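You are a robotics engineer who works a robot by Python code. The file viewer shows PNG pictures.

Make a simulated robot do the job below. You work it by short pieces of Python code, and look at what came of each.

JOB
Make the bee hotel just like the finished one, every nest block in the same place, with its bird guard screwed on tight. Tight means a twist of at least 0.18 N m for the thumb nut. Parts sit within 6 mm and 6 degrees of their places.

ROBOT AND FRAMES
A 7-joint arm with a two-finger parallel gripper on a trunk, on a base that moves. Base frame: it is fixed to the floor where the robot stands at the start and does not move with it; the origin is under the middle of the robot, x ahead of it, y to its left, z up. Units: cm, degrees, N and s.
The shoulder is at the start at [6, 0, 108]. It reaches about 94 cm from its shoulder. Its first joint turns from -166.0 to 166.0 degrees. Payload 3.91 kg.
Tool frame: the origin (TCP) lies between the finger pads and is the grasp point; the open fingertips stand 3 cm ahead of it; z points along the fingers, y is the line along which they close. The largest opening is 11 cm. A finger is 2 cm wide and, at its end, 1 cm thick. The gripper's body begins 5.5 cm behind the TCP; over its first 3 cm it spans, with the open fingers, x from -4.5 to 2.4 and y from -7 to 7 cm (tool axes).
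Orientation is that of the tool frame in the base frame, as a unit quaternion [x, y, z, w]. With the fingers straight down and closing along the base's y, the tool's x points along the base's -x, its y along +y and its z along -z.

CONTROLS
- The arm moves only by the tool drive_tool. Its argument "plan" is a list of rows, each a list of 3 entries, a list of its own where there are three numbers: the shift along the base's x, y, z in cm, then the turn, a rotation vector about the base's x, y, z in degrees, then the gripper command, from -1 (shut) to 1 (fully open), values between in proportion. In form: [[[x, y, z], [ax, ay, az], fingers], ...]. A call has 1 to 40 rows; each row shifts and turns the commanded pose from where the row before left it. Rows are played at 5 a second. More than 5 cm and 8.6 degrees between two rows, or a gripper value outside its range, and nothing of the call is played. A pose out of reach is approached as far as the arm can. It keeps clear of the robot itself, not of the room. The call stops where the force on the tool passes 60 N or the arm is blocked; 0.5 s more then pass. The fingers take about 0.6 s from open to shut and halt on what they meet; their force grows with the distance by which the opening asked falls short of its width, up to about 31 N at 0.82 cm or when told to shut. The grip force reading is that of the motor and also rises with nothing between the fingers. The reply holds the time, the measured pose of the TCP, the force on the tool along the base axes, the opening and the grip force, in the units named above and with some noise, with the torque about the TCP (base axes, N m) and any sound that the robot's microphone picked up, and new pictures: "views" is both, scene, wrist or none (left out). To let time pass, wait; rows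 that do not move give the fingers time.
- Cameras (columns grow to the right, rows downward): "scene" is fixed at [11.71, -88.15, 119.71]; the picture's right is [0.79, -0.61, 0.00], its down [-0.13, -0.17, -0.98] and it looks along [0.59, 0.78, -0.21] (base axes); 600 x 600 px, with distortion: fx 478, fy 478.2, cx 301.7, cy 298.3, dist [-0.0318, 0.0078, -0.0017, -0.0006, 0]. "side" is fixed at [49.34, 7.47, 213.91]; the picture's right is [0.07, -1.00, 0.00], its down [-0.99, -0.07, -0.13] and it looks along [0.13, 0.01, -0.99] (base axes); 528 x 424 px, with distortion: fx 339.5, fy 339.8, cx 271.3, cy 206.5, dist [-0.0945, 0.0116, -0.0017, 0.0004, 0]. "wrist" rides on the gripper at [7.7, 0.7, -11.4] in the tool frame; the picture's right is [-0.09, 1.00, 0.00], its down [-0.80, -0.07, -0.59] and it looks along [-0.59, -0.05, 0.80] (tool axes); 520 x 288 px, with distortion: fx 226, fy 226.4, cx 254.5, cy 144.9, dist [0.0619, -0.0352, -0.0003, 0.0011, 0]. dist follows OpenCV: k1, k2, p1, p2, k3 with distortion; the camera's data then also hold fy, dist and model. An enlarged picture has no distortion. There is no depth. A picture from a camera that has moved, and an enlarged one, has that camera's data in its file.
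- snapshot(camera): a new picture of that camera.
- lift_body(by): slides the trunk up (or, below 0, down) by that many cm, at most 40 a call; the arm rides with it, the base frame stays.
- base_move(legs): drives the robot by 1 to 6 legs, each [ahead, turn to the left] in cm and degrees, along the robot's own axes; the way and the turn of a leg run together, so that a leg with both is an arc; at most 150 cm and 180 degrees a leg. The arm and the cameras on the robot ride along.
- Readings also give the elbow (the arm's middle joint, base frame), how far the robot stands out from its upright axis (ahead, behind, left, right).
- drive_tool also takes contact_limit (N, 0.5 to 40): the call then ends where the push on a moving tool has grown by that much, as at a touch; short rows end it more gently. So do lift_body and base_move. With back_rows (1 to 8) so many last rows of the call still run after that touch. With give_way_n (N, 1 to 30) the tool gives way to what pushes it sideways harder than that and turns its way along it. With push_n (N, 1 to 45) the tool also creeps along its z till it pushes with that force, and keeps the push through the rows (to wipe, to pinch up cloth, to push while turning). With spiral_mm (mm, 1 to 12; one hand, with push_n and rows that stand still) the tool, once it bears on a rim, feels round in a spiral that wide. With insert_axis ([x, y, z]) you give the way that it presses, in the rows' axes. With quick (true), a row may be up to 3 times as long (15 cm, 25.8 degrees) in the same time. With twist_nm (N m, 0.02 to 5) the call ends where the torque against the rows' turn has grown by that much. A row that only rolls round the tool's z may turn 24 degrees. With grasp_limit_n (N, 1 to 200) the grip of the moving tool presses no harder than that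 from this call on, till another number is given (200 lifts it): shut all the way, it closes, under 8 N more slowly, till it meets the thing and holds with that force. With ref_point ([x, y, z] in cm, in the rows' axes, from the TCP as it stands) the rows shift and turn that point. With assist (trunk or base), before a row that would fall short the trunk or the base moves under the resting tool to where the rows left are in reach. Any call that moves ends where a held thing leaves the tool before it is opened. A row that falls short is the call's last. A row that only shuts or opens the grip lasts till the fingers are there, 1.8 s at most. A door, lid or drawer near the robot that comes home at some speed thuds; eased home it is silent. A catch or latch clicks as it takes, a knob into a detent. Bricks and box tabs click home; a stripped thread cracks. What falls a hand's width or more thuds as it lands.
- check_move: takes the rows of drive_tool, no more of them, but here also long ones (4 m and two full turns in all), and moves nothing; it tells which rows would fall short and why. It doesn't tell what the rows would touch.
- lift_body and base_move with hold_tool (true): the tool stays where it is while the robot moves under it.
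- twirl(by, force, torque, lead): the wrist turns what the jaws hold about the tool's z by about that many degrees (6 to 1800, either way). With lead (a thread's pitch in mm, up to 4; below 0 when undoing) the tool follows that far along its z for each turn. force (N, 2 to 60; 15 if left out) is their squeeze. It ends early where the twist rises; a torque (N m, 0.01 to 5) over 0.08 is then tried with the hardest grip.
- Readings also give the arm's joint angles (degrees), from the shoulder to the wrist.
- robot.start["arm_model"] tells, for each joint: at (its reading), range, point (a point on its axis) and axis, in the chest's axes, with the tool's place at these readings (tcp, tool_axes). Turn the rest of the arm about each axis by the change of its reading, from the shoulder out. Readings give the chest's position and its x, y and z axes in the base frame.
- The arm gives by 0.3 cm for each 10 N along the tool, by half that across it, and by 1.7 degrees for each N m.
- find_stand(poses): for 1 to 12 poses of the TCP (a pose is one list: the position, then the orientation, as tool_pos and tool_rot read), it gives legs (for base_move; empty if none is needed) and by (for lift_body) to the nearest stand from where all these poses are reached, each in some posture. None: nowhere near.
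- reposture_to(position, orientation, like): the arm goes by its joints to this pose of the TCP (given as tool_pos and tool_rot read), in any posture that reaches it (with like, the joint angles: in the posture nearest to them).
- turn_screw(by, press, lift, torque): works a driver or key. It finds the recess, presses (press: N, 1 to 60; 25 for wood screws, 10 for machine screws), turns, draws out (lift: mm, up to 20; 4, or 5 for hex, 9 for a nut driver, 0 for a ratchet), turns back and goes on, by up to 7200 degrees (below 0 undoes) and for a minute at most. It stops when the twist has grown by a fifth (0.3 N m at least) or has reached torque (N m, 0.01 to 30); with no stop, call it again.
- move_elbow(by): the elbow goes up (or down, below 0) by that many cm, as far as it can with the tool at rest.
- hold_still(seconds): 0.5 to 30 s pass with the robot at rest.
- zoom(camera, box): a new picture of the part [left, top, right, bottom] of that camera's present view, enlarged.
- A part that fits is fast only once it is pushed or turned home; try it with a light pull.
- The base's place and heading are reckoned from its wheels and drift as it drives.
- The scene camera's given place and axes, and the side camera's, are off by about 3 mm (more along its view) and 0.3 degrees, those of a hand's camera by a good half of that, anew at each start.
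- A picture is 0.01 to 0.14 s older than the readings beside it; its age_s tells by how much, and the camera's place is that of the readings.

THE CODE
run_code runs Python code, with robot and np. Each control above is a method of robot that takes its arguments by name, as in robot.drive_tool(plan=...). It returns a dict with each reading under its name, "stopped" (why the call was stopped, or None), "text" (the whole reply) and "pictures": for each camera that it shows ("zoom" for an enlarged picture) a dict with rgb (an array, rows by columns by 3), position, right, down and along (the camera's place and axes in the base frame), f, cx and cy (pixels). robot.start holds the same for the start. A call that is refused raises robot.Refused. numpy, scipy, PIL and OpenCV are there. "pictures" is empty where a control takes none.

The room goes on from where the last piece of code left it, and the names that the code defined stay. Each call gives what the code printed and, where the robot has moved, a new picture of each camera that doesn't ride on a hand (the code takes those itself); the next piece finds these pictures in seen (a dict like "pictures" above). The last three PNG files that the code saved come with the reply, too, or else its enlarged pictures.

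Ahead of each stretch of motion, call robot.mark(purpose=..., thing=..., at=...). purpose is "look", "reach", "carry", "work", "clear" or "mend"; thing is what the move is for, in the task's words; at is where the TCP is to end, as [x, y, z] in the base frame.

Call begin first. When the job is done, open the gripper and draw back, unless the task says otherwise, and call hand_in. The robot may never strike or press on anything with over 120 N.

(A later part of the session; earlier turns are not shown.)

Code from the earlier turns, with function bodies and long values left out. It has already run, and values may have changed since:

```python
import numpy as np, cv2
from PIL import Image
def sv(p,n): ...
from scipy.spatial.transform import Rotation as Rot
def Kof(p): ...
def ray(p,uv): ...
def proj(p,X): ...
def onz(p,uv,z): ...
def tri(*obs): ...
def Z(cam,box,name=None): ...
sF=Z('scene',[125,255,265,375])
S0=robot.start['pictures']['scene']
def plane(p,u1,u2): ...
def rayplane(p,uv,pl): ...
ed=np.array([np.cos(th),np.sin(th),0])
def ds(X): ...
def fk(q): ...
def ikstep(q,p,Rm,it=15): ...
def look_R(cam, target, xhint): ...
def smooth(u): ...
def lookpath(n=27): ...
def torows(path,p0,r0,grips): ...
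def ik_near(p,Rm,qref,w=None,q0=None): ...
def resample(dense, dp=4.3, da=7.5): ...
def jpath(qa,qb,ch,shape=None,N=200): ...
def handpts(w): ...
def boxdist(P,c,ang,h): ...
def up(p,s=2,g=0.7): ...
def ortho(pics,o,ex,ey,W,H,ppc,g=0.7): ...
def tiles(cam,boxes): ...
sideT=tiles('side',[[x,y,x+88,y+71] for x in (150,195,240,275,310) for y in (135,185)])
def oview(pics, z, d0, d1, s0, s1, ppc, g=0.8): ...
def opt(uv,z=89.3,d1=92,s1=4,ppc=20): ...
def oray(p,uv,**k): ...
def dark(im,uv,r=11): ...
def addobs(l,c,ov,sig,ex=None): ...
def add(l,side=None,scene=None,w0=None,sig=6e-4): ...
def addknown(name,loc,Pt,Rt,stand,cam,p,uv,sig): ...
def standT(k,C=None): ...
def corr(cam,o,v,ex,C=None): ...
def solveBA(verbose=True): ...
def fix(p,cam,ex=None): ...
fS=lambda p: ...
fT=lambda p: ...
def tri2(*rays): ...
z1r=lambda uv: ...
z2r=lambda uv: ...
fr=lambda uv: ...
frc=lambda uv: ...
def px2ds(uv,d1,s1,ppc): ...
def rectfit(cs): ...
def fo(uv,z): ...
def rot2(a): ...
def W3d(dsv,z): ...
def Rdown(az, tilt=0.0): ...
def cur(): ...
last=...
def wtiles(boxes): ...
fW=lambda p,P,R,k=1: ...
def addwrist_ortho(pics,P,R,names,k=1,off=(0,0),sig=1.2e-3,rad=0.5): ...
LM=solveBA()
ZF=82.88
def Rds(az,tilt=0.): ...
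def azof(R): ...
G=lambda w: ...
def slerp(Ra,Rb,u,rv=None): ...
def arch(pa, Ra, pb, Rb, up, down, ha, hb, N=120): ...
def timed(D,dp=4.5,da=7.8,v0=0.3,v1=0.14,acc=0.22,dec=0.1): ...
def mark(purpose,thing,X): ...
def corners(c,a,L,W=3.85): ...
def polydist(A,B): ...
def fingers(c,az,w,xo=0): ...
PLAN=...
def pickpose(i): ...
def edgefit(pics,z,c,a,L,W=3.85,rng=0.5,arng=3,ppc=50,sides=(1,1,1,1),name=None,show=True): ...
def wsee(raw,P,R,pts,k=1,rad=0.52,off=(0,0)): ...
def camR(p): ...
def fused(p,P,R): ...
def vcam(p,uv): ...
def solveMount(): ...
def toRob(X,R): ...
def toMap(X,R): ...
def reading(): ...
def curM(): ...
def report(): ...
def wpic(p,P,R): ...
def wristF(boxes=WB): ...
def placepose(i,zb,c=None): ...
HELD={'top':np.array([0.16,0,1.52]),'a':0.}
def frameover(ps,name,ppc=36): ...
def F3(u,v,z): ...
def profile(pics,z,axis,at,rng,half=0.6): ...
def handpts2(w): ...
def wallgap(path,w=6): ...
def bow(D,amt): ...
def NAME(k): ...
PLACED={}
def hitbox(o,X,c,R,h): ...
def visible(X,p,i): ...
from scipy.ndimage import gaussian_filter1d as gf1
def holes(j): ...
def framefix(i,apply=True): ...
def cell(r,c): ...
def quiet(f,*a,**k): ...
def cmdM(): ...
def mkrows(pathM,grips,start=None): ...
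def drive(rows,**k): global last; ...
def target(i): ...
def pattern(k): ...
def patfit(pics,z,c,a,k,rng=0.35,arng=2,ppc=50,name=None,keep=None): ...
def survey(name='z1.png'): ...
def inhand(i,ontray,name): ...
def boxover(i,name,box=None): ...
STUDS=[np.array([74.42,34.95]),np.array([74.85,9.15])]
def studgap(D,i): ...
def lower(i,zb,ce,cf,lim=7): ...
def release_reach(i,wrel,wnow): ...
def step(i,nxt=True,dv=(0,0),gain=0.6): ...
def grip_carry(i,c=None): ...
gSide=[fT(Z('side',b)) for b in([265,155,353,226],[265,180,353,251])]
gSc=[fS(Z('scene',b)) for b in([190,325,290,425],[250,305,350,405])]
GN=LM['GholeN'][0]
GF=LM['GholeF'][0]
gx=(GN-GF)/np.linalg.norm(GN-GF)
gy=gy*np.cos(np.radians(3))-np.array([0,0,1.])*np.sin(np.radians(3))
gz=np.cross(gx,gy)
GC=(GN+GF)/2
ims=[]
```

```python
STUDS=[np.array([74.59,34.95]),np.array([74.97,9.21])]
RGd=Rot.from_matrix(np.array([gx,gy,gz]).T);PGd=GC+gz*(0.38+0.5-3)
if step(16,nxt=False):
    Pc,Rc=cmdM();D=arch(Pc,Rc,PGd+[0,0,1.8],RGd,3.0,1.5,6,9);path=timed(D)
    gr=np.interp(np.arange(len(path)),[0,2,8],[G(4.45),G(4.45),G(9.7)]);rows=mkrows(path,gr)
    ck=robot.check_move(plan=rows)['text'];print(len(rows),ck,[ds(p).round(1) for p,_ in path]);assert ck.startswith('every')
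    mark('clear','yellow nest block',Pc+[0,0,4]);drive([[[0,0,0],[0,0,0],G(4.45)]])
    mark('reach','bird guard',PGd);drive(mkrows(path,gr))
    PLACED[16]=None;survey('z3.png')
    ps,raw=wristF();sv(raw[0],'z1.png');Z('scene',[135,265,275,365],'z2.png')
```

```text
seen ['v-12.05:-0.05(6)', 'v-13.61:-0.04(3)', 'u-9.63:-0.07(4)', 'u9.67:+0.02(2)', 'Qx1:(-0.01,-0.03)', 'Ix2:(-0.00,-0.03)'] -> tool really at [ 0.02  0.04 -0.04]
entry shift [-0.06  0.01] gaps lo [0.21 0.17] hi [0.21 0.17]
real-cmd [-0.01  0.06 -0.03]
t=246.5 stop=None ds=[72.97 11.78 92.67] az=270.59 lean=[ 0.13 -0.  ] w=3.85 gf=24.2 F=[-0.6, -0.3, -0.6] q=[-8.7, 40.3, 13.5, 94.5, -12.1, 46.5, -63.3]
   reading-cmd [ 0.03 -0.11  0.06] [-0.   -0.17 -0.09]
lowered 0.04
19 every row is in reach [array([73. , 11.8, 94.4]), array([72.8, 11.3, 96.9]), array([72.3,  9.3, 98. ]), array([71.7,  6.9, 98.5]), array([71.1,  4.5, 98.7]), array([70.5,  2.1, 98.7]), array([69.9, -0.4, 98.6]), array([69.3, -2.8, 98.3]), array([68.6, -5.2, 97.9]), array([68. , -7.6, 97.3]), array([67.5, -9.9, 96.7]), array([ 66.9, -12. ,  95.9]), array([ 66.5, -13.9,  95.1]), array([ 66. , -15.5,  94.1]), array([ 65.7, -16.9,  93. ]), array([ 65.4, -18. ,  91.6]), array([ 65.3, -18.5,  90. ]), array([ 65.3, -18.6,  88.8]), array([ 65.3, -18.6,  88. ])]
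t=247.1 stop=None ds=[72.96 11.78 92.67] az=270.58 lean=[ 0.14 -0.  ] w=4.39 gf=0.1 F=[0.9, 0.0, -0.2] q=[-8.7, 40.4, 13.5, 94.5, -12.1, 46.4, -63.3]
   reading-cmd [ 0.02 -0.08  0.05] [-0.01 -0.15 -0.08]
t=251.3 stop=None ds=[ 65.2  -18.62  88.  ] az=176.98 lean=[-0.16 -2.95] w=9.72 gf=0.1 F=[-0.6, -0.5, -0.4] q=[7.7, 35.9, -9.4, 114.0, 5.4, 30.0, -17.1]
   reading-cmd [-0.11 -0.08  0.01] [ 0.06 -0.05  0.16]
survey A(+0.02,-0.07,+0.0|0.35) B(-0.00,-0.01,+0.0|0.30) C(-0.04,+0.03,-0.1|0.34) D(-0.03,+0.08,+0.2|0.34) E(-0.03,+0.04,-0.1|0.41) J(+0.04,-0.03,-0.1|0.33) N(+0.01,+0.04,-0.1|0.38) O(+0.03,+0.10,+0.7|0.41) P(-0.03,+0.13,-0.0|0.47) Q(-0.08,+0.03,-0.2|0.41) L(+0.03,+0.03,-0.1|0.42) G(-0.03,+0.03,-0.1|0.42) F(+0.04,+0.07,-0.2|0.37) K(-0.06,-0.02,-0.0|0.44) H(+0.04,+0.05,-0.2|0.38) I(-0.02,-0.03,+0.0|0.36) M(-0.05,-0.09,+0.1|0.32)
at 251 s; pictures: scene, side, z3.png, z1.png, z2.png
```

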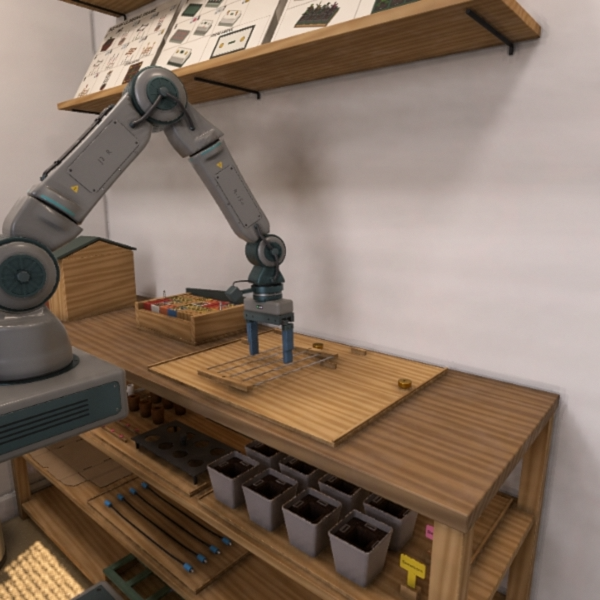

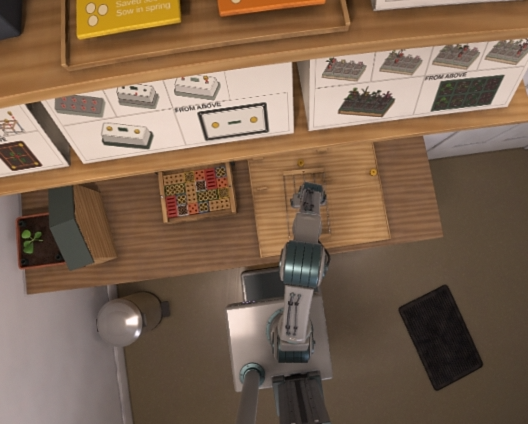

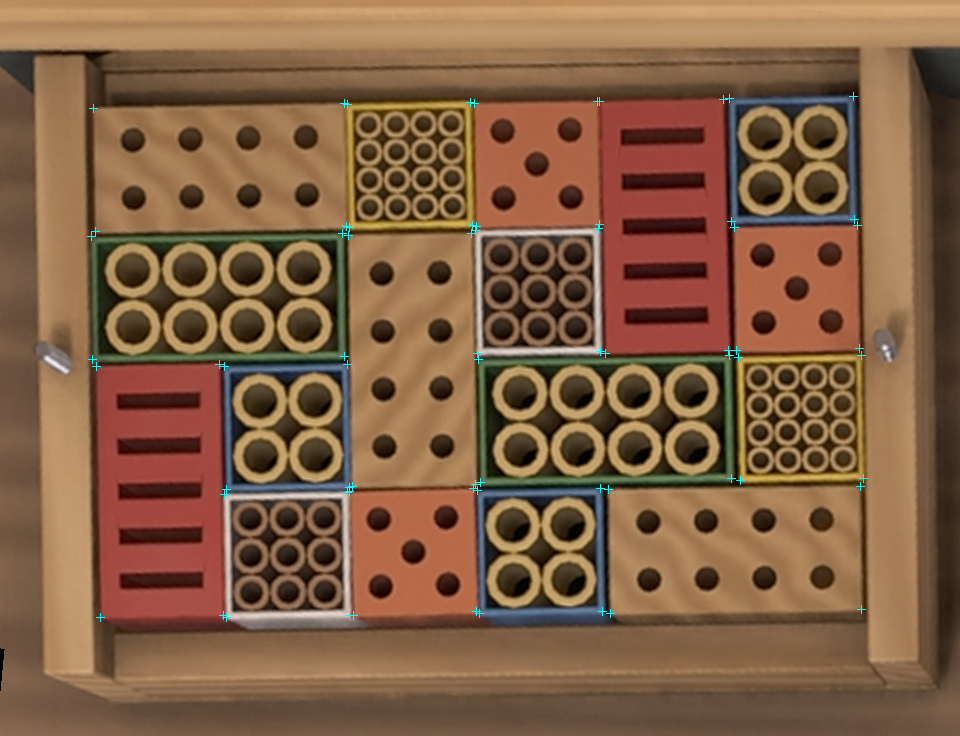

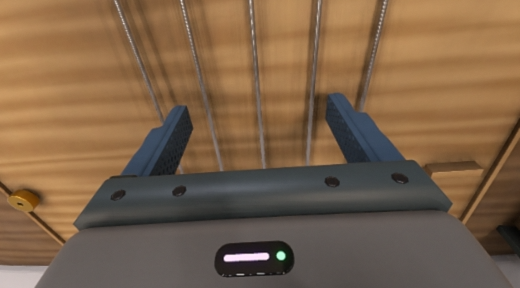

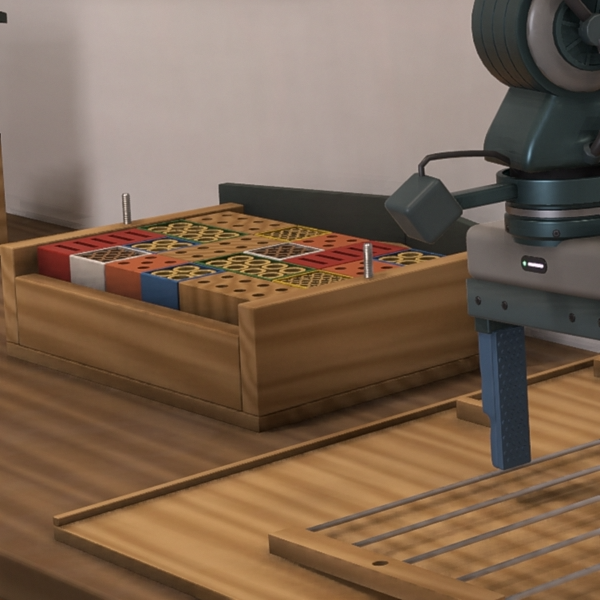

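```python
Pc,Rc=cmdM();tg=PGd+W3d([0.03,0],0)
drive(mkrows([(Pc+(tg-Pc)*u,RGd) for u in(0.4,0.8,1)],G(9.7)),contact_limit=5)
if last['stopped'] is None:
    drive([[[0,0,0],[0,0,0],G(7.3)]])
    ps,raw=wristF();P,R=curM();X,Y,Zt=R.as_matrix().T
    im=ortho(ps,P+Zt*2.5-X*5+Y*10,-Y,X,20,12,50);Image.fromarray(im).save('z1.png')
    Z('scene',[215,290,315,390],'z2.png')
```

```text
t=252.5 stop=None ds=[ 65.28 -18.61  86.22] az=176.99 lean=[-0.15 -2.95] w=9.72 gf=0.1 F=[-0.4, 0.1, -0.4] q=[8.1, 38.1, -8.9, 113.9, 5.7, 27.8, -17.3]
   reading-cmd [-0.03 -0.07  0.04] [ 0.06 -0.06  0.18]
t=253.1 stop=None ds=[ 65.27 -18.6   86.21] az=177.00 lean=[-0.15 -2.94] w=8.29 gf=30.7 F=[0.5, -0.2, 0.1] q=[8.1, 38.1, -8.9, 113.9, 5.7, 27.8, -17.2]
   reading-cmd [-0.03 -0.04  0.02] [ 0.06 -0.05  0.15]
at 253 s; pictures: scene, side, z1.png, z2.png
```

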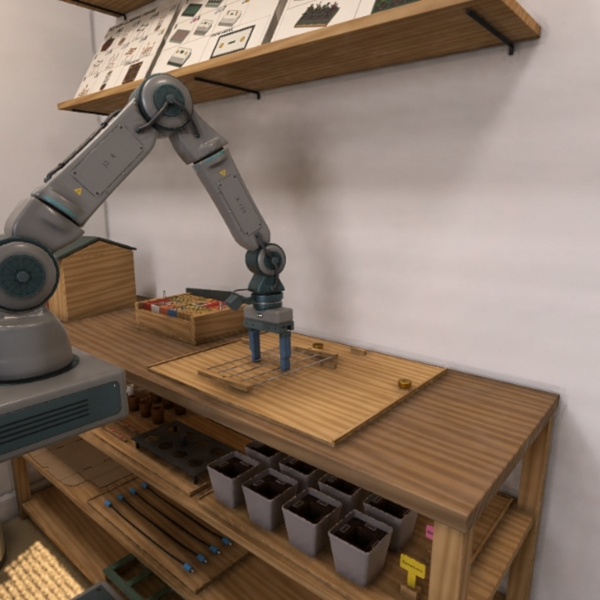

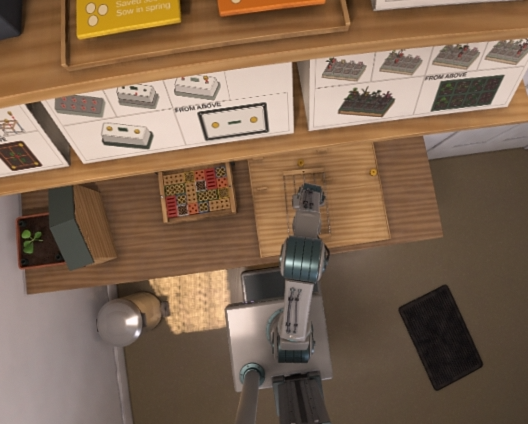

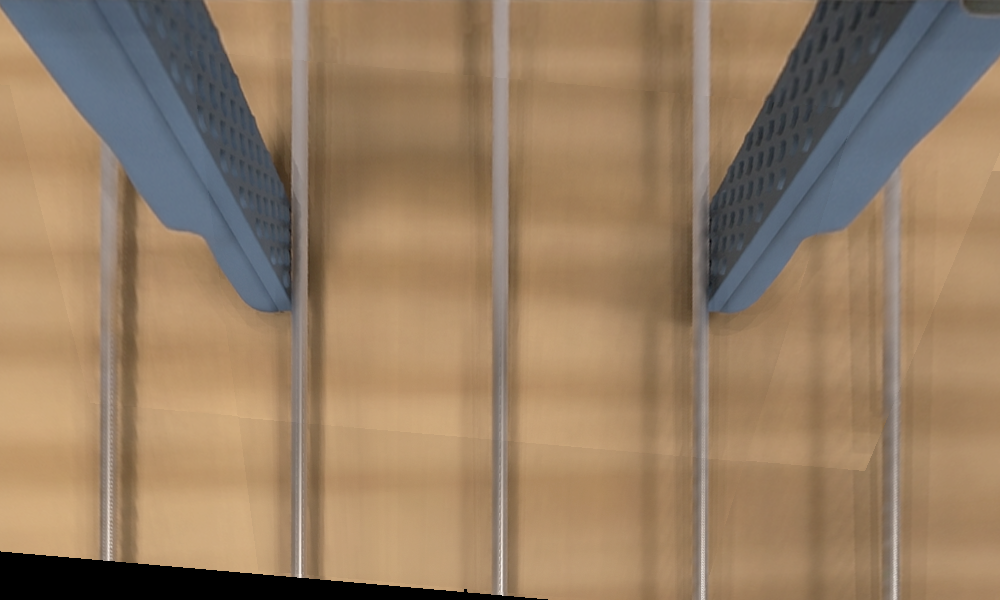

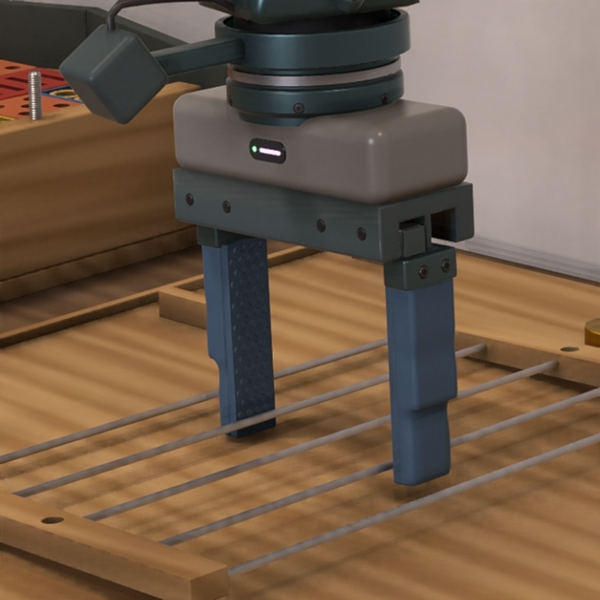

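```python
SC=(STUDS[0]+STUDS[1])/2;sa=np.degrees(np.arctan2(*(STUDS[1]-STUDS[0])[::-1]))%360;print(SC,sa)
Rs=Rds(sa);Ps=W3d(SC,93.4+2.12)
Pc,Rc=cmdM();D=arch(Pc,Rc,Ps,Rs,6,1.0,9,4.5);path=timed(D,dp=4.0,da=6.5)
GP=np.array([[x,y,3.12] for x in np.linspace(-13.7,13.7,15) for y in np.linspace(-8.1,8.1,9)])
FB=(F3(2,0,86.9),13.,np.array([14,15.5,5.05]))
print('clear of frame',[round(float(boxdist(p+r_.apply(GP),*FB).min()),1) for p,r_ in path],'wall',92-max(((p+r_.apply(GP))@ed).max() for p,r_ in path))
rows=mkrows(path,G(7.3));ck=robot.check_move(plan=rows)['text'];print(len(rows),ck);assert ck.startswith('every')
assert min(boxdist(p+r_.apply(GP),*FB).min() for p,r_ in path)>0.3
mark('carry','bird guard',W3d(SC,90.63+2.12));drive(rows)
def guardlook():
    global hS,hT
    hT=[fT(Z('side',b)) for b in([150,150,238,221],[160,160,248,231])];hS=[fS(Z('scene',b)) for b in([125,250,225,350],[165,255,265,355])]
    zt=curM()[0][2]-2.12;im=oview(hT,zt,64,86,6,38,36).copy()
    for s_ in STUDS: cv2.drawMarker(im,(int(round((38-s_[1])*36)),int(round((86-s_[0])*36))),(0,255,255),cv2.MARKER_CROSS,40,1)
    Image.fromarray(im).save('z1.png');sv(hS[0],'z2.png');sv(hS[1],'z3.png')
guardlook()
```

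```text
[74.78 22.08] 270.84579699618627
clear of frame [16.9, 16.9, 16.6, 13.7, 9.7, 6.0, 3.3, 3.3, 3.7, 3.9, 4.1, 4.2, 4.2, 4.1, 4.0, 3.8, 3.5, 3.2, 2.8, 2.2, 1.2, 0.5] wall 6.3073508103127836
22 every row is in reach
t=257.9 stop=None ds=[74.83 22.04 95.52] az=270.56 lean=[-0.17  0.05] w=8.28 gf=30.1 F=[-0.6, 0.0, -1.0] q=[-18.1, 45.7, 14.2, 78.9, -11.9, 57.0, -55.9]
   reading-cmd [ 0.08 -0.07 -0.  ] [ 0.07  0.22 -0.38]
at 258 s; pictures: scene, side, z1.png, z2.png, z3.png
```

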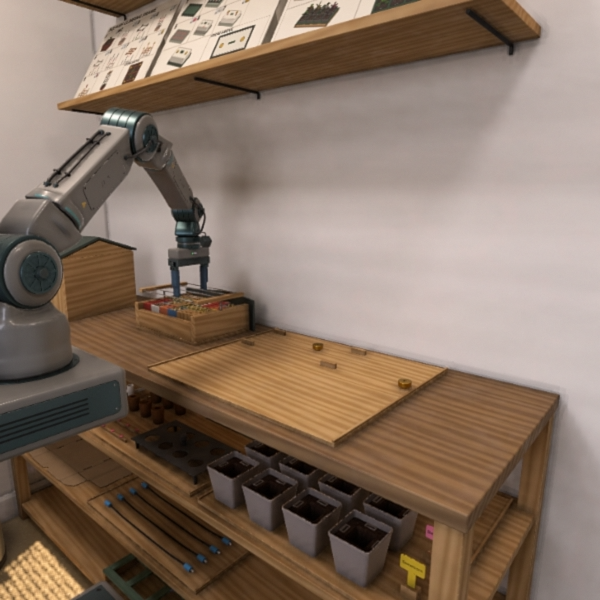

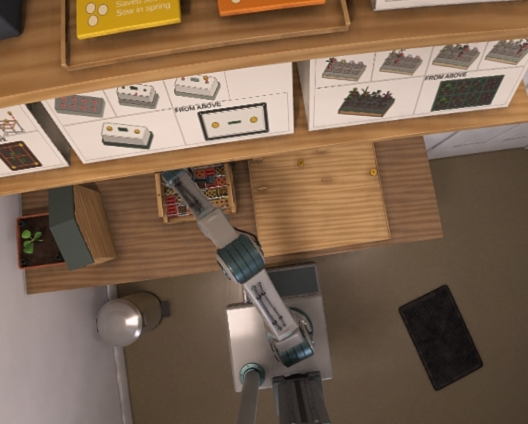

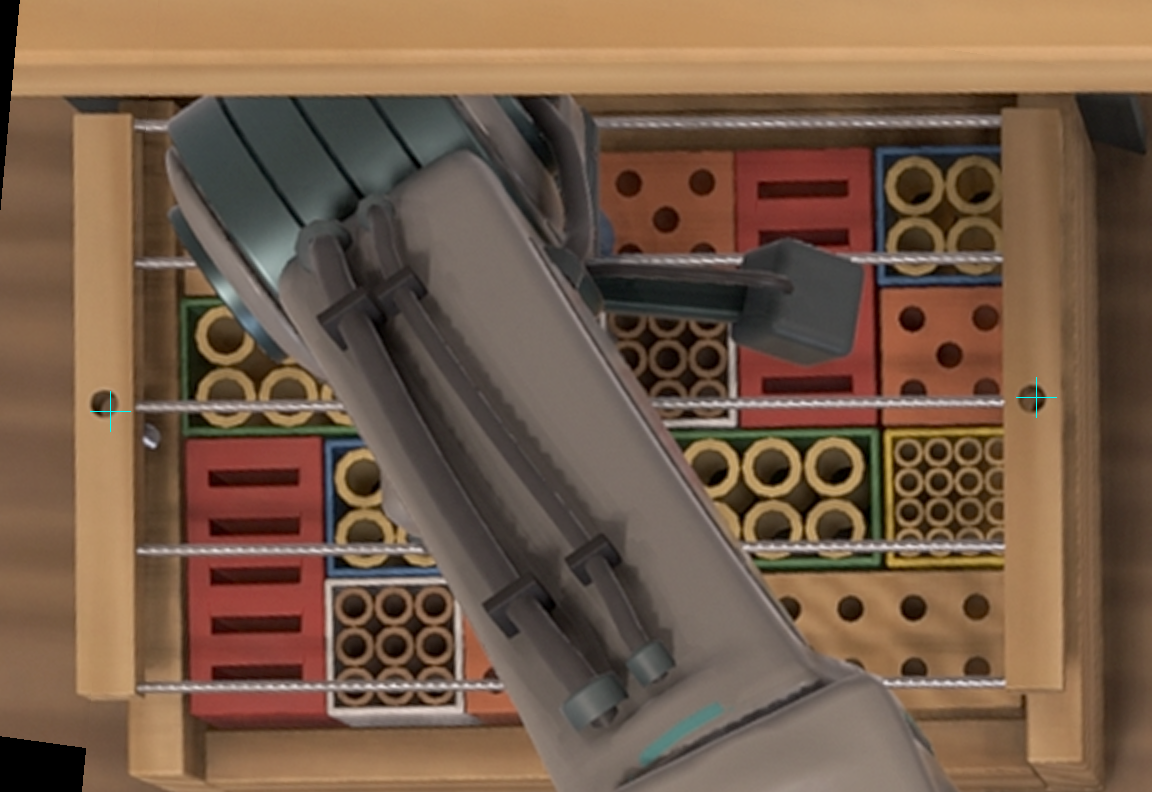

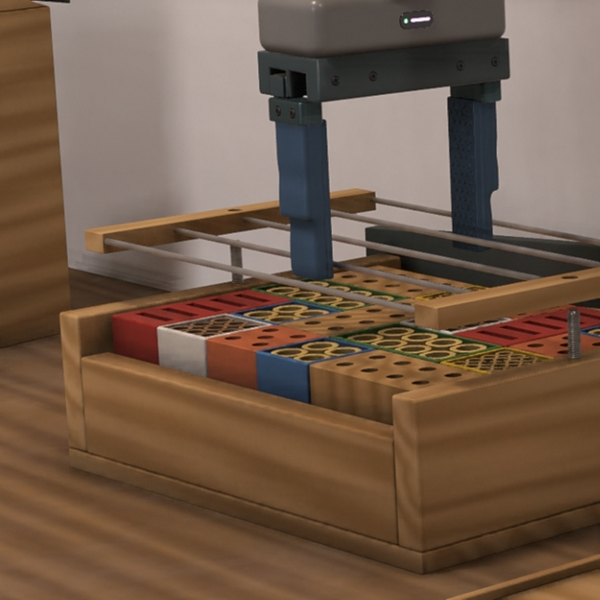

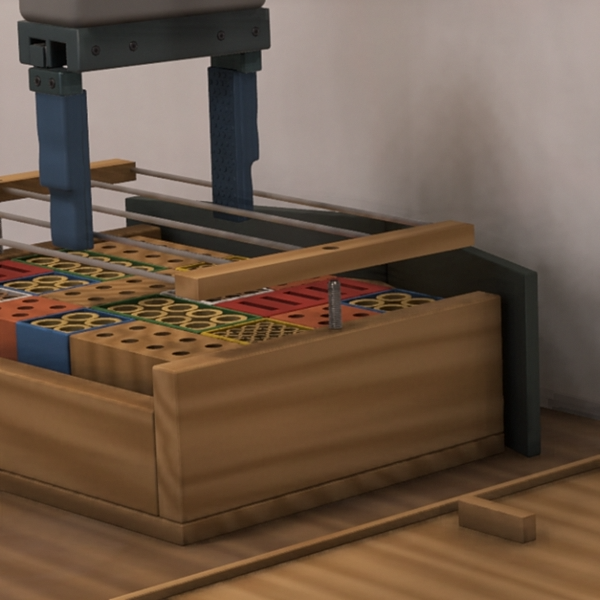

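```python
def guardholes():
    zt=curM()[0][2]-2.12;out=[]
    for s_ in STUDS:
        im=oview(hT,zt,s_[0]-1.5,s_[0]+1.5,s_[1]-1.5,s_[1]+1.5,40);uv=dark(im,(60,60),22);rT=oray(hT[0],uv,z=zt,d1=s_[0]+1.5,s1=s_[1]+1.5,ppc=40)
        X=opt(uv,zt,s_[0]+1.5,s_[1]+1.5,40);p=hS[0] if s_[1]>20 else hS[1];u0=proj(p,X)[0]
        g=p['rgb'].astype(float).mean(2);ui,vi=int(round(u0[0])),int(round(u0[1]));best=None
        gb=cv2.GaussianBlur(g,(0,0),3.5,sigmaY=0.9)-0.5*(np.roll(cv2.GaussianBlur(g,(0,0),3.5,sigmaY=0.9),(3,-16),(0,1))+np.roll(cv2.GaussianBlur(g,(0,0),3.5,sigmaY=0.9),(-3,16),(0,1)))
        wv=gb[vi-5:vi+6,ui-6:ui+7];k=np.unravel_index(np.argmin(wv),wv.shape);uS=(ui-6+k[1],vi-5+k[0])
        Y,e=tri2(rT,ray(p,uS));Y2=W3d(Y[:2],Y[2]);o,v=rT;Yt=ds(o+v*(Y[2]-o[2])/v[2])
        print('hole',Yt,'off',Yt[:2]-s_,e,u0,uS);out.append(Yt)
    L,R_=out;c=(L+R_)/2;a=np.degrees(np.arctan2(*(R_-L)[1::-1]))%360
    print('centre off',c[:2]-SC,'yaw off',round(a-sa,2),'z',c[2],'pitch',round(np.degrees((L[2]-R_[2])/25.74),2));return c,a
gc,ga=guardholes()
```

```text
hole [74.8  35.13 93.39] off [0.21 0.18] [0.04, 0.04] [234.56 209.91] (np.int64(233), np.int64(210))
hole [74.95  9.35 93.36] off [-0.02  0.14] [0.0, 0.0] [329.81 247.37] (np.int64(330), np.int64(248))
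centre off [0.09 0.16] yaw off -0.51 z 93.37412828947828 pitch 0.07
at 258 s; pictures: none, as the robot has not moved
```

```python
Pc,Rc=cmdM();Pn=Pc-W3d((gc[:2]-SC)*np.array([0.9,1.0]),0.25);Rn=Rot.from_euler('z',0.42,degrees=True)*Rc
drive(mkrows([(Pn,Rn)],G(7.3)));guardlook();gc,ga=guardholes()
```

```text
t=258.6 stop=None ds=[74.71 21.91 95.28] az=271.03 lean=[-0.18  0.04] w=8.28 gf=30.0 F=[-0.5, 0.7, -0.7] q=[-18.0, 45.6, 14.3, 79.4, -12.0, 56.6, -56.3]
   reading-cmd [ 0.   -0.01  0.02] [ 0.04  0.19 -0.24]
hole [74.55 34.96 93.24] off [-0.04  0.01] [0.01, 0.01] [232.47 215.44] (np.int64(232), np.int64(214))
hole [74.92  9.2  93.2 ] off [-0.05 -0.01] [0.02, 0.02] [331.99 252.94] (np.int64(331), np.int64(252))
centre off [-0.04 -0.  ] yaw off -0.0 z 93.22005468750689 pitch 0.07
at 259 s; pictures: scene, side, z1.png, z2.png, z3.png
```

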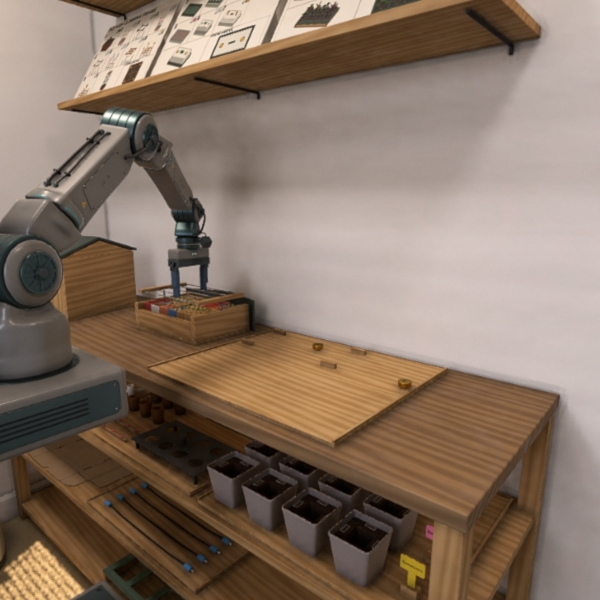

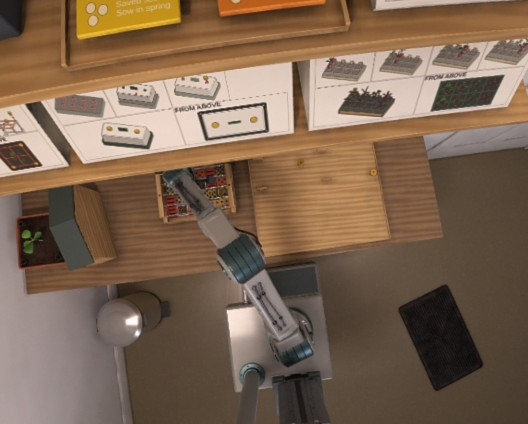

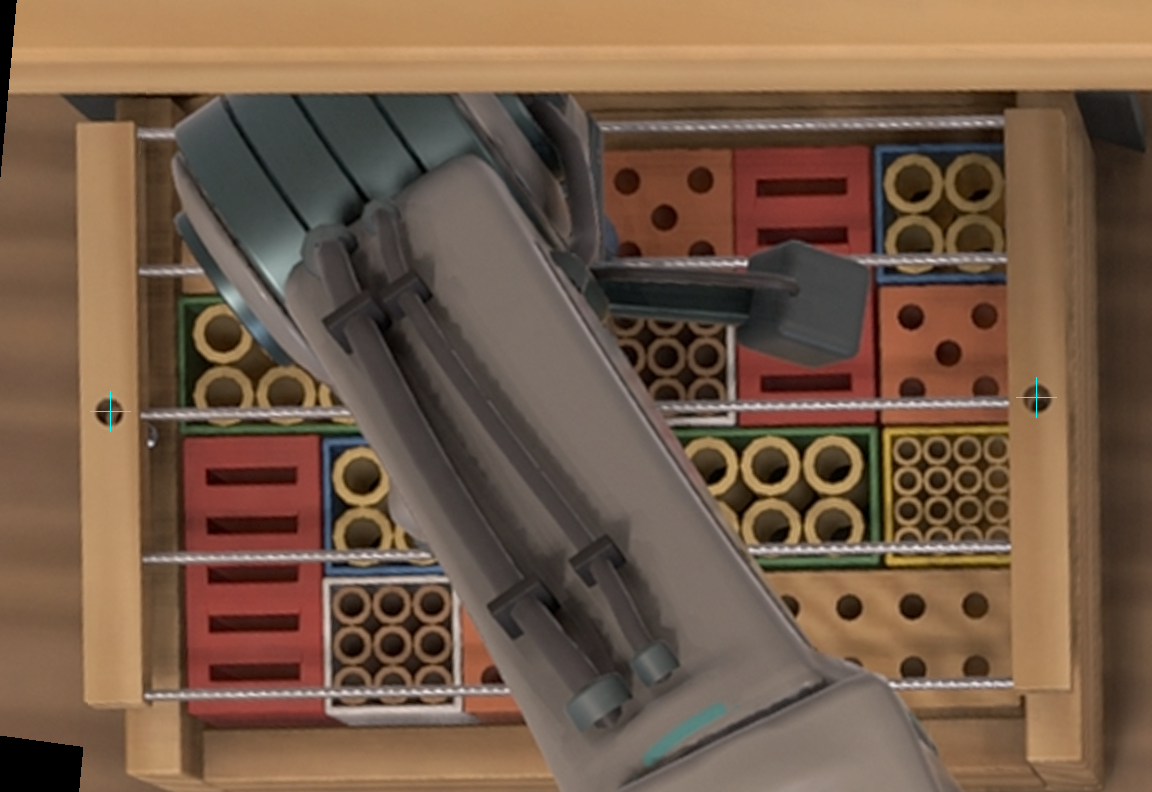

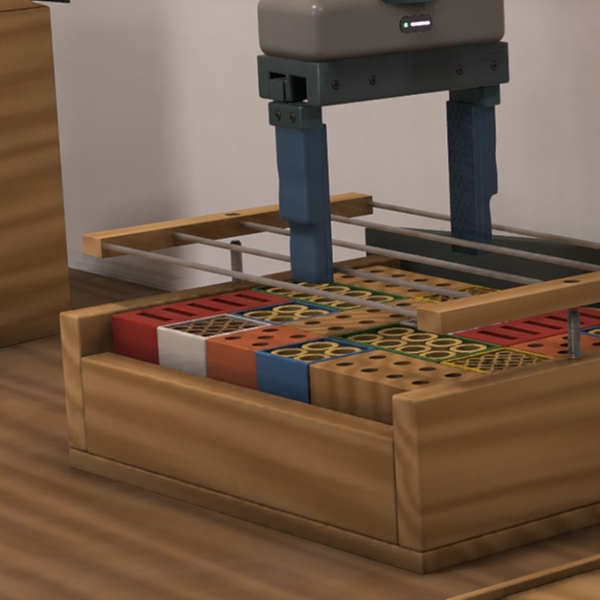

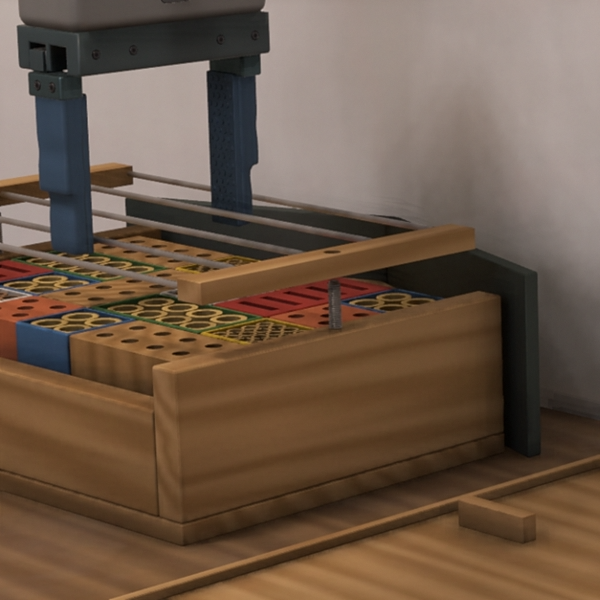

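```python
Pc,Rc=cmdM()
drive(mkrows([(Pc+W3d([0.03,0],-h),Rc) for h in(0.3,0.65,1.2,1.9,2.35,2.54)],G(7.3)),contact_limit=4);print(last['torque'])
guardlook()
```

```text
t=260.2 stop=None ds=[74.79 21.94 92.77] az=271.00 lean=[-0.07 -0.02] w=8.29 gf=30.3 F=[0.4, -0.2, -0.7] q=[-18.1, 47.6, 13.9, 80.1, -12.6, 53.9, -55.9]
   reading-cmd [0.08 0.04 0.05] [-0.05  0.01 -0.23]
[-0.09, -0.19, 0.01]
at 260 s; pictures: scene, side, z1.png, z2.png, z3.png
```

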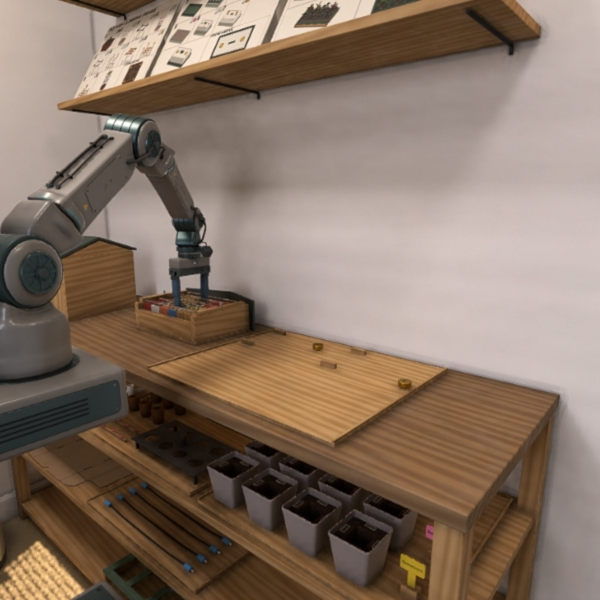

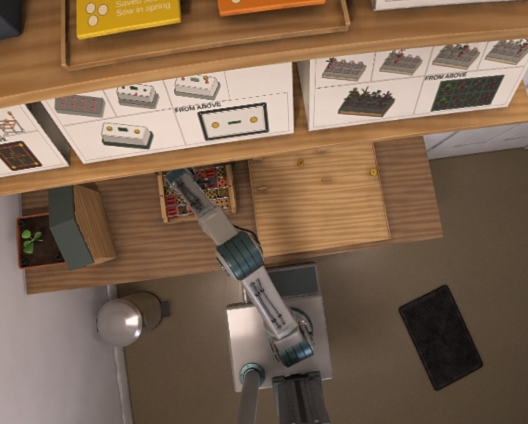

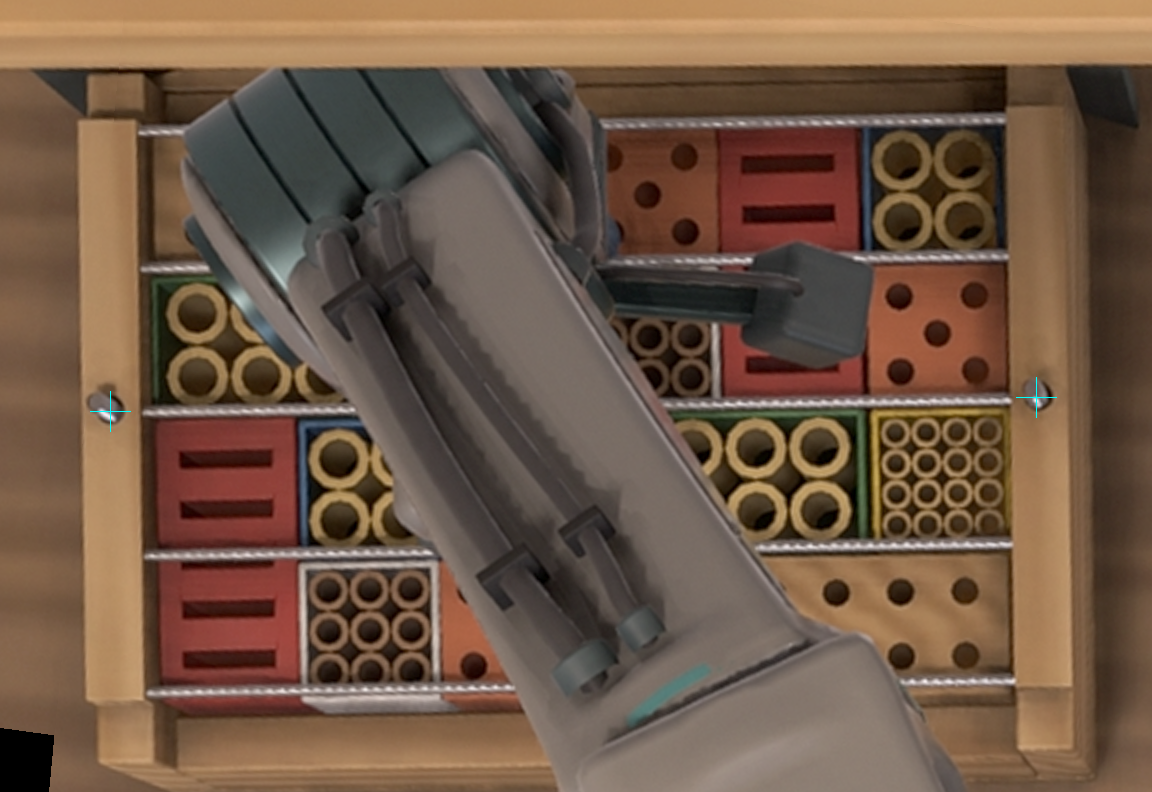

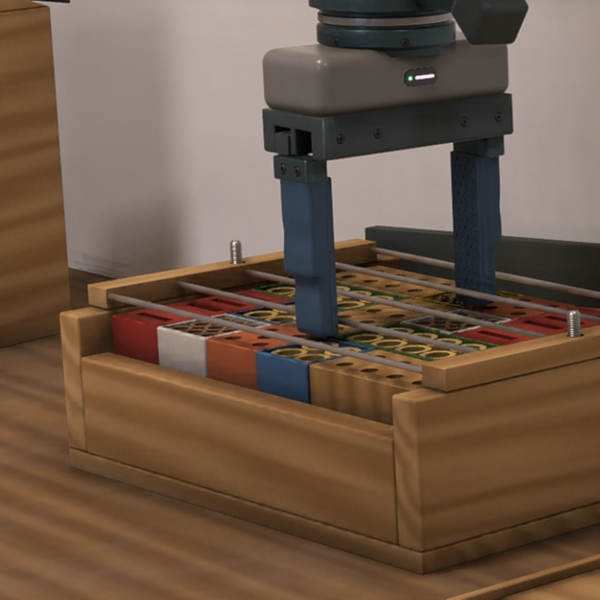

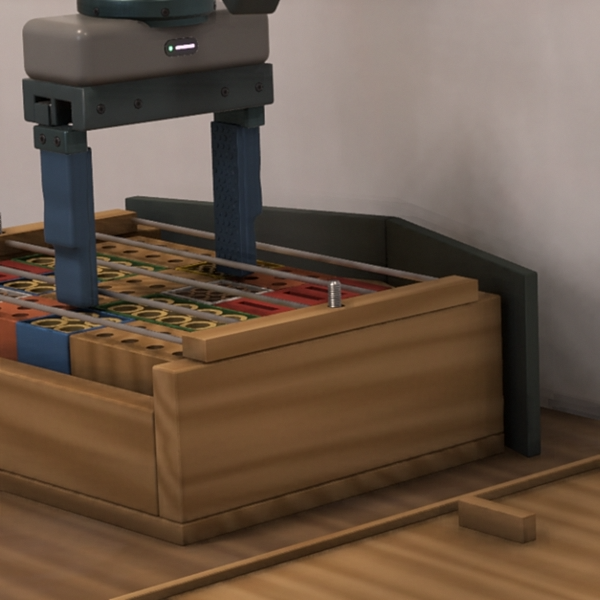

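```python
nT=[fT(Z('side',b)) for b in([260,135,348,206],[325,140,413,211])];NUT=[ds(LM['N1'][0]),ds(LM['N2'][0])];print(NUT)
ims=[oview([p],n[2],n[0]-2.2,n[0]+2.2,n[1]-2.2,n[1]+2.2,100) for p,n in zip(nT,NUT)]
ims2=[]
for n in NUT:
    X=W3d(n[:2],n[2]);m=proj(fS(S0),X)[0];p=fS(Z('scene',[int(m[0]-50),int(m[1]-50),int(m[0]+50),int(m[1]+50)]));v=X-p['position'];e=np.array([v[1],-v[0],0]);e/=np.linalg.norm(e)
    ims2.append(ortho([p],X-e*2.2+[0,0,1.5],e,np.array([0,0,-1.]),4.4,4.4,100))
Image.fromarray(np.vstack([np.hstack(ims),np.hstack(ims2)])).save('z1.png')
```

```text
[array([ 81.82, -18.87,  84.11]), array([ 74.19, -46.84,  84.13])]
Traceback (most recent call last):
  File "code61", line 8, in <module>
    Image.fromarray(np.vstack([np.hstack(ims),np.hstack(ims2)])).save('z1.png')
                    ~~~~~~~~~^^^^^^^^^^^^^^^^^^^^^^^^^^^^^^^^^^
ValueError: all the input array dimensions except for the concatenation axis must match exactly, but along dimension 1, the array at index 0 has size 879 and the array at index 1 has size 880
at 260 s; pictures: 652_zoom.png, 653_zoom.png, 654_zoom.png
```

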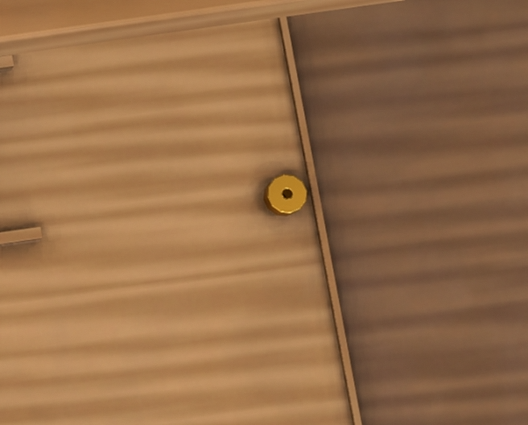

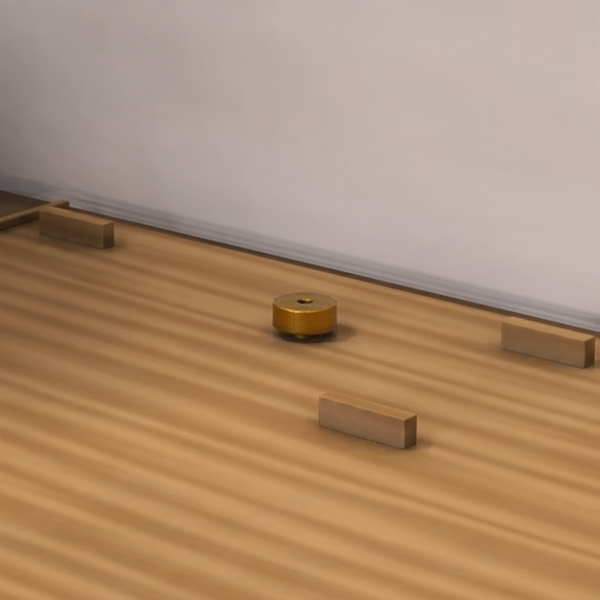

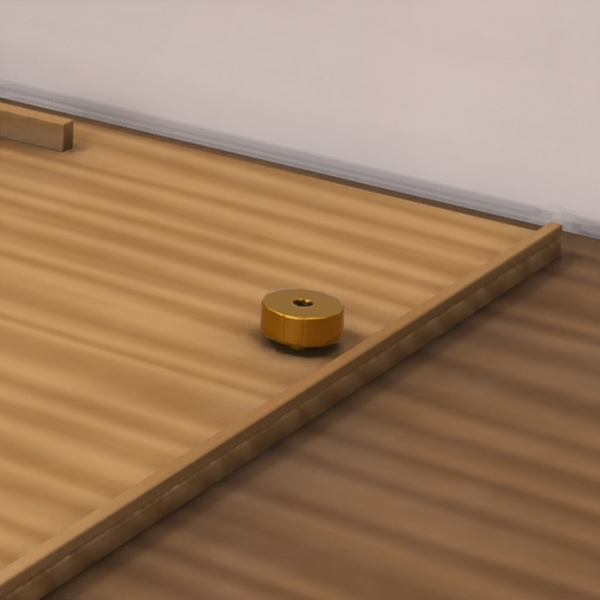

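```python
Image.fromarray(np.vstack([np.hstack([i[:438,:438] for i in ims]),np.hstack([i[:438,:438] for i in ims2])])).save('z1.png')
from scipy.ndimage import map_coordinates as mc
def nutfit(im,ppc,c0,sect=None):
    f=im.astype(float);y=cv2.GaussianBlur((f[...,1]-f[...,2])/(f.sum(2)+30),(0,0),1.5);A=np.radians(np.arange(0,360,2.));rr=np.arange(1.0,1.6,0.005);Rr=[]
    for a in A:
        pr=mc(y,[c0[1]-np.cos(a)*rr*ppc,c0[0]-np.sin(a)*rr*ppc],order=1);Rr.append(rr[np.argmin(gf1(pr,3,order=1))])
    Rr=np.array(Rr);m=np.ones(len(A),bool) if sect is None else np.cos(A-np.radians(sect))>-0.1
    M=np.c_[np.ones(len(A)),np.cos(A),np.sin(A),np.cos(12*A),np.sin(12*A)];x=np.linalg.lstsq(M[m],Rr[m],rcond=None)[0]
    print('r',x[0].round(3),'centre',x[1:3],'amp',np.hypot(*x[3:]).round(3),'corner at',(np.degrees(np.arctan2(x[4],x[3]))/12%30).round(1));return x
for im,se in zip(ims,(-25,-60)): nutfit(im,100,(220,220),se)
```

```text
r 1.283 centre [0.07 0.  ] amp 0.014 corner at 19.6
r 1.35 centre [-0.03  0.01] amp 0.017 corner at 0.0
at 260 s; pictures: z1.png
```

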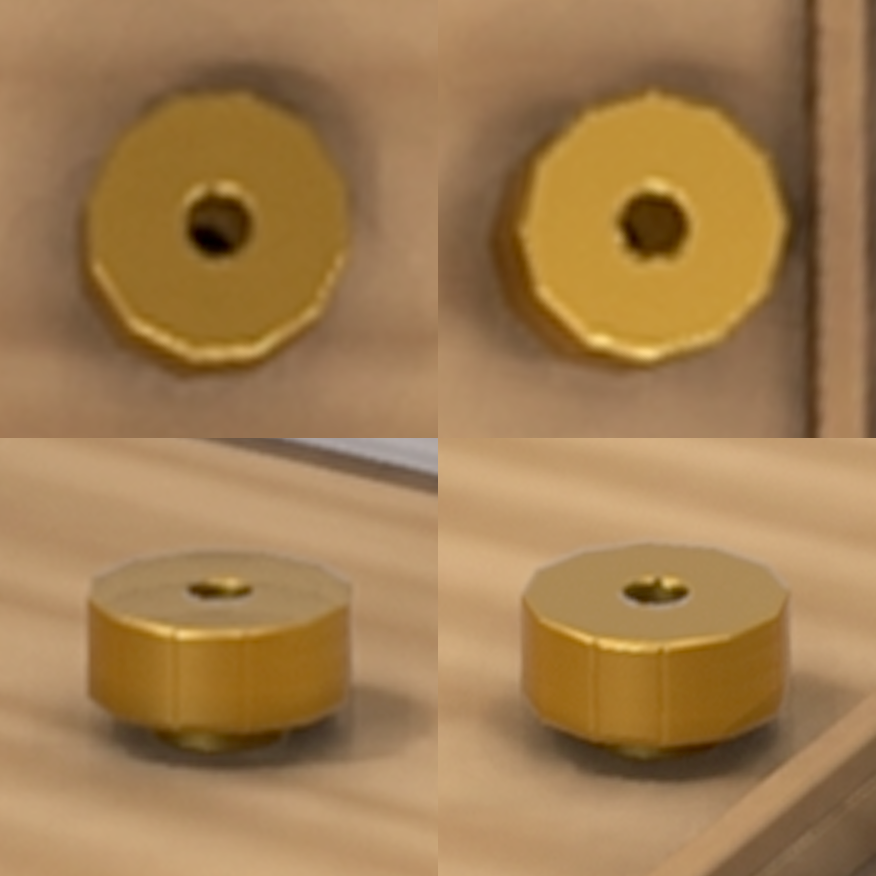

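```python
NUT[0][:2]+=[-0.02,0.02];NUT[1][:2]+=[-0.04,0.03]
def nut_reach(j,az,wrel,wfrom,up=3.0):
    n=NUT[j];Pg=W3d(n[:2],84.12-0.92+3);Rg=Rds(az);Pc,Rc=cmdM()
    path=timed(arch(Pc,Rc,Pg,Rg,up,2.5,6,10));gr=np.interp(np.arange(len(path)),[0,2,8],[G(wrel),G(wrel),G(3.8)]);rows=mkrows(path,gr)
    ck=robot.check_move(plan=rows)['text'];print(len(rows),ck,wallgap(path,4),[ds(p).round(1) for p,_ in path]);assert ck.startswith('every') and wallgap(path,4)>1.2
    return Pg,path,gr
Pg,path,gr=nut_reach(0,274.6,9.3,None)
mark('clear','bird guard',cmdM()[0]+[0,0,4]);drive([[[0,0,0],[0,0,0],G(9.3)]])
mark('reach','thumb nut',Pg);drive(mkrows(path,gr))
def nutview(zt,name):
    ps,raw=wristF(([170,0,340,94],[170,60,340,154],[200,60,320,127]));P,R=curM();X,Y,Zt=R.as_matrix().T
    im=ortho(ps,P+Zt*zt-X*3+Y*3,-Y,X,6,6,100).copy()
    for a in((300,0),(300,599),(0,300),(599,300)): cv2.line(im,a,(int(a[0]*0.9+30),int(a[1]*0.9+30)),(0,255,255),1)
    cv2.circle(im,(300,300),130,(0,255,255),1);cv2.circle(im,(300,300),30,(0,255,255),1);Image.fromarray(im).save(name);return im
nutview(curM()[0][2]-84.12,'z1.png');Z('side',[150,150,245,230],'z2.png');
```

```text
17 every row is in reach 4.1 [array([74.8, 21.9, 94.5]), array([74.9, 21.3, 96.9]), array([75.4, 18.1, 98.2]), array([76.1, 13.9, 98.7]), array([76.9,  9.7, 98.8]), array([77.6,  5.5, 98.6]), array([78.3,  1.3, 98.2]), array([79. , -2.9, 97.5]), array([79.7, -6.9, 96.7]), array([ 80.3, -10.3,  95.7]), array([ 80.8, -13.3,  94.5]), array([ 81.3, -15.8,  93.1]), array([ 81.6, -17.6,  91.6]), array([ 81.8, -18.7,  89.8]), array([ 81.8, -18.9,  88.2]), array([ 81.8, -18.9,  87. ]), array([ 81.8, -18.9,  86.2])]
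t=260.8 stop=None ds=[74.8  21.95 92.75] az=271.18 lean=[-0.09  0.04] w=9.29 gf=0.1 F=[-0.5, 1.0, 0.3] q=[-18.2, 47.7, 13.9, 80.2, -12.7, 53.7, -56.1]
   reading-cmd [0.08 0.06 0.01] [0.04 0.04 0.06]
t=264.7 stop=None ds=[ 81.85 -18.93  86.22] az=274.60 lean=[0.04 0.12] w=3.83 gf=0.0 F=[0.3, -0.1, 0.1] q=[20.3, 56.3, 13.3, 74.8, -14.0, 50.5, -98.4]
   reading-cmd [ 0.07 -0.11  0.04] [ 0.16 -0.06 -0.  ]
at 265 s; pictures: scene, side, z1.png, z2.png
```

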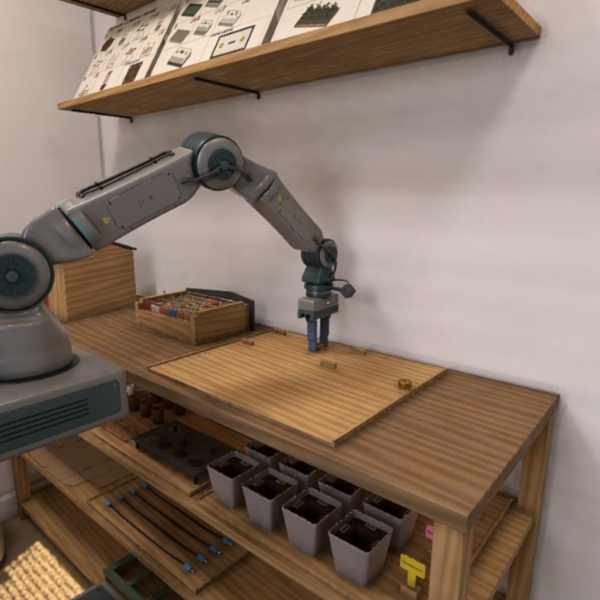

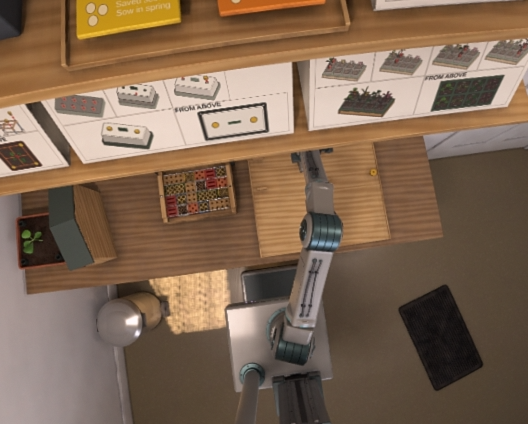

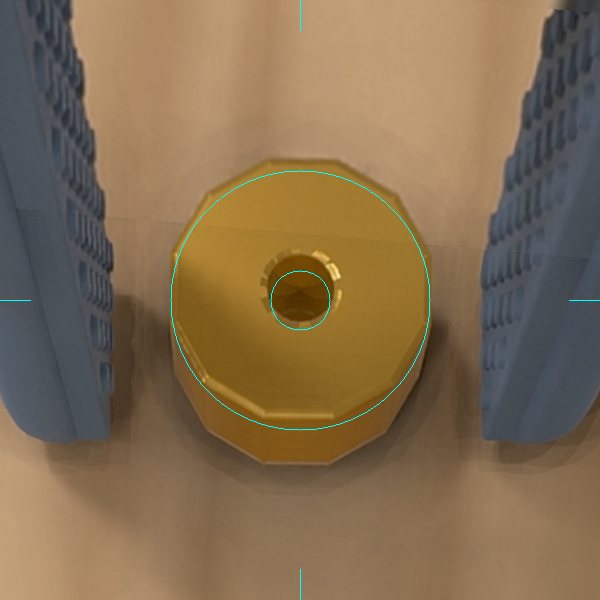

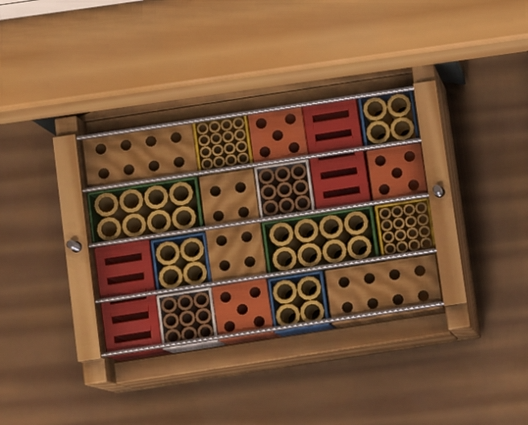

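```python
Pc,Rc=cmdM();drive(mkrows([(Pc+Rc.apply([-0.11,0,0]),Rc)],G(3.5))+[[[0,0,0],[0,0,0],G(1.8)]])
zt=curM()[0][2]-84.12;print(zt);im=nutview(zt,'z1.png')
```

```text
t=265.7 stop=None ds=[ 81.8  -18.7   86.23] az=274.56 lean=[0.02 0.05] w=2.5 gf=24.4 F=[-0.3, -0.4, 1.1] q=[20.1, 56.2, 13.2, 75.0, -14.0, 50.4, -98.2]
   reading-cmd [0.   0.09 0.04] [ 0.04 -0.02 -0.06]
2.11085377917685
at 266 s; pictures: scene, side, z1.png
```

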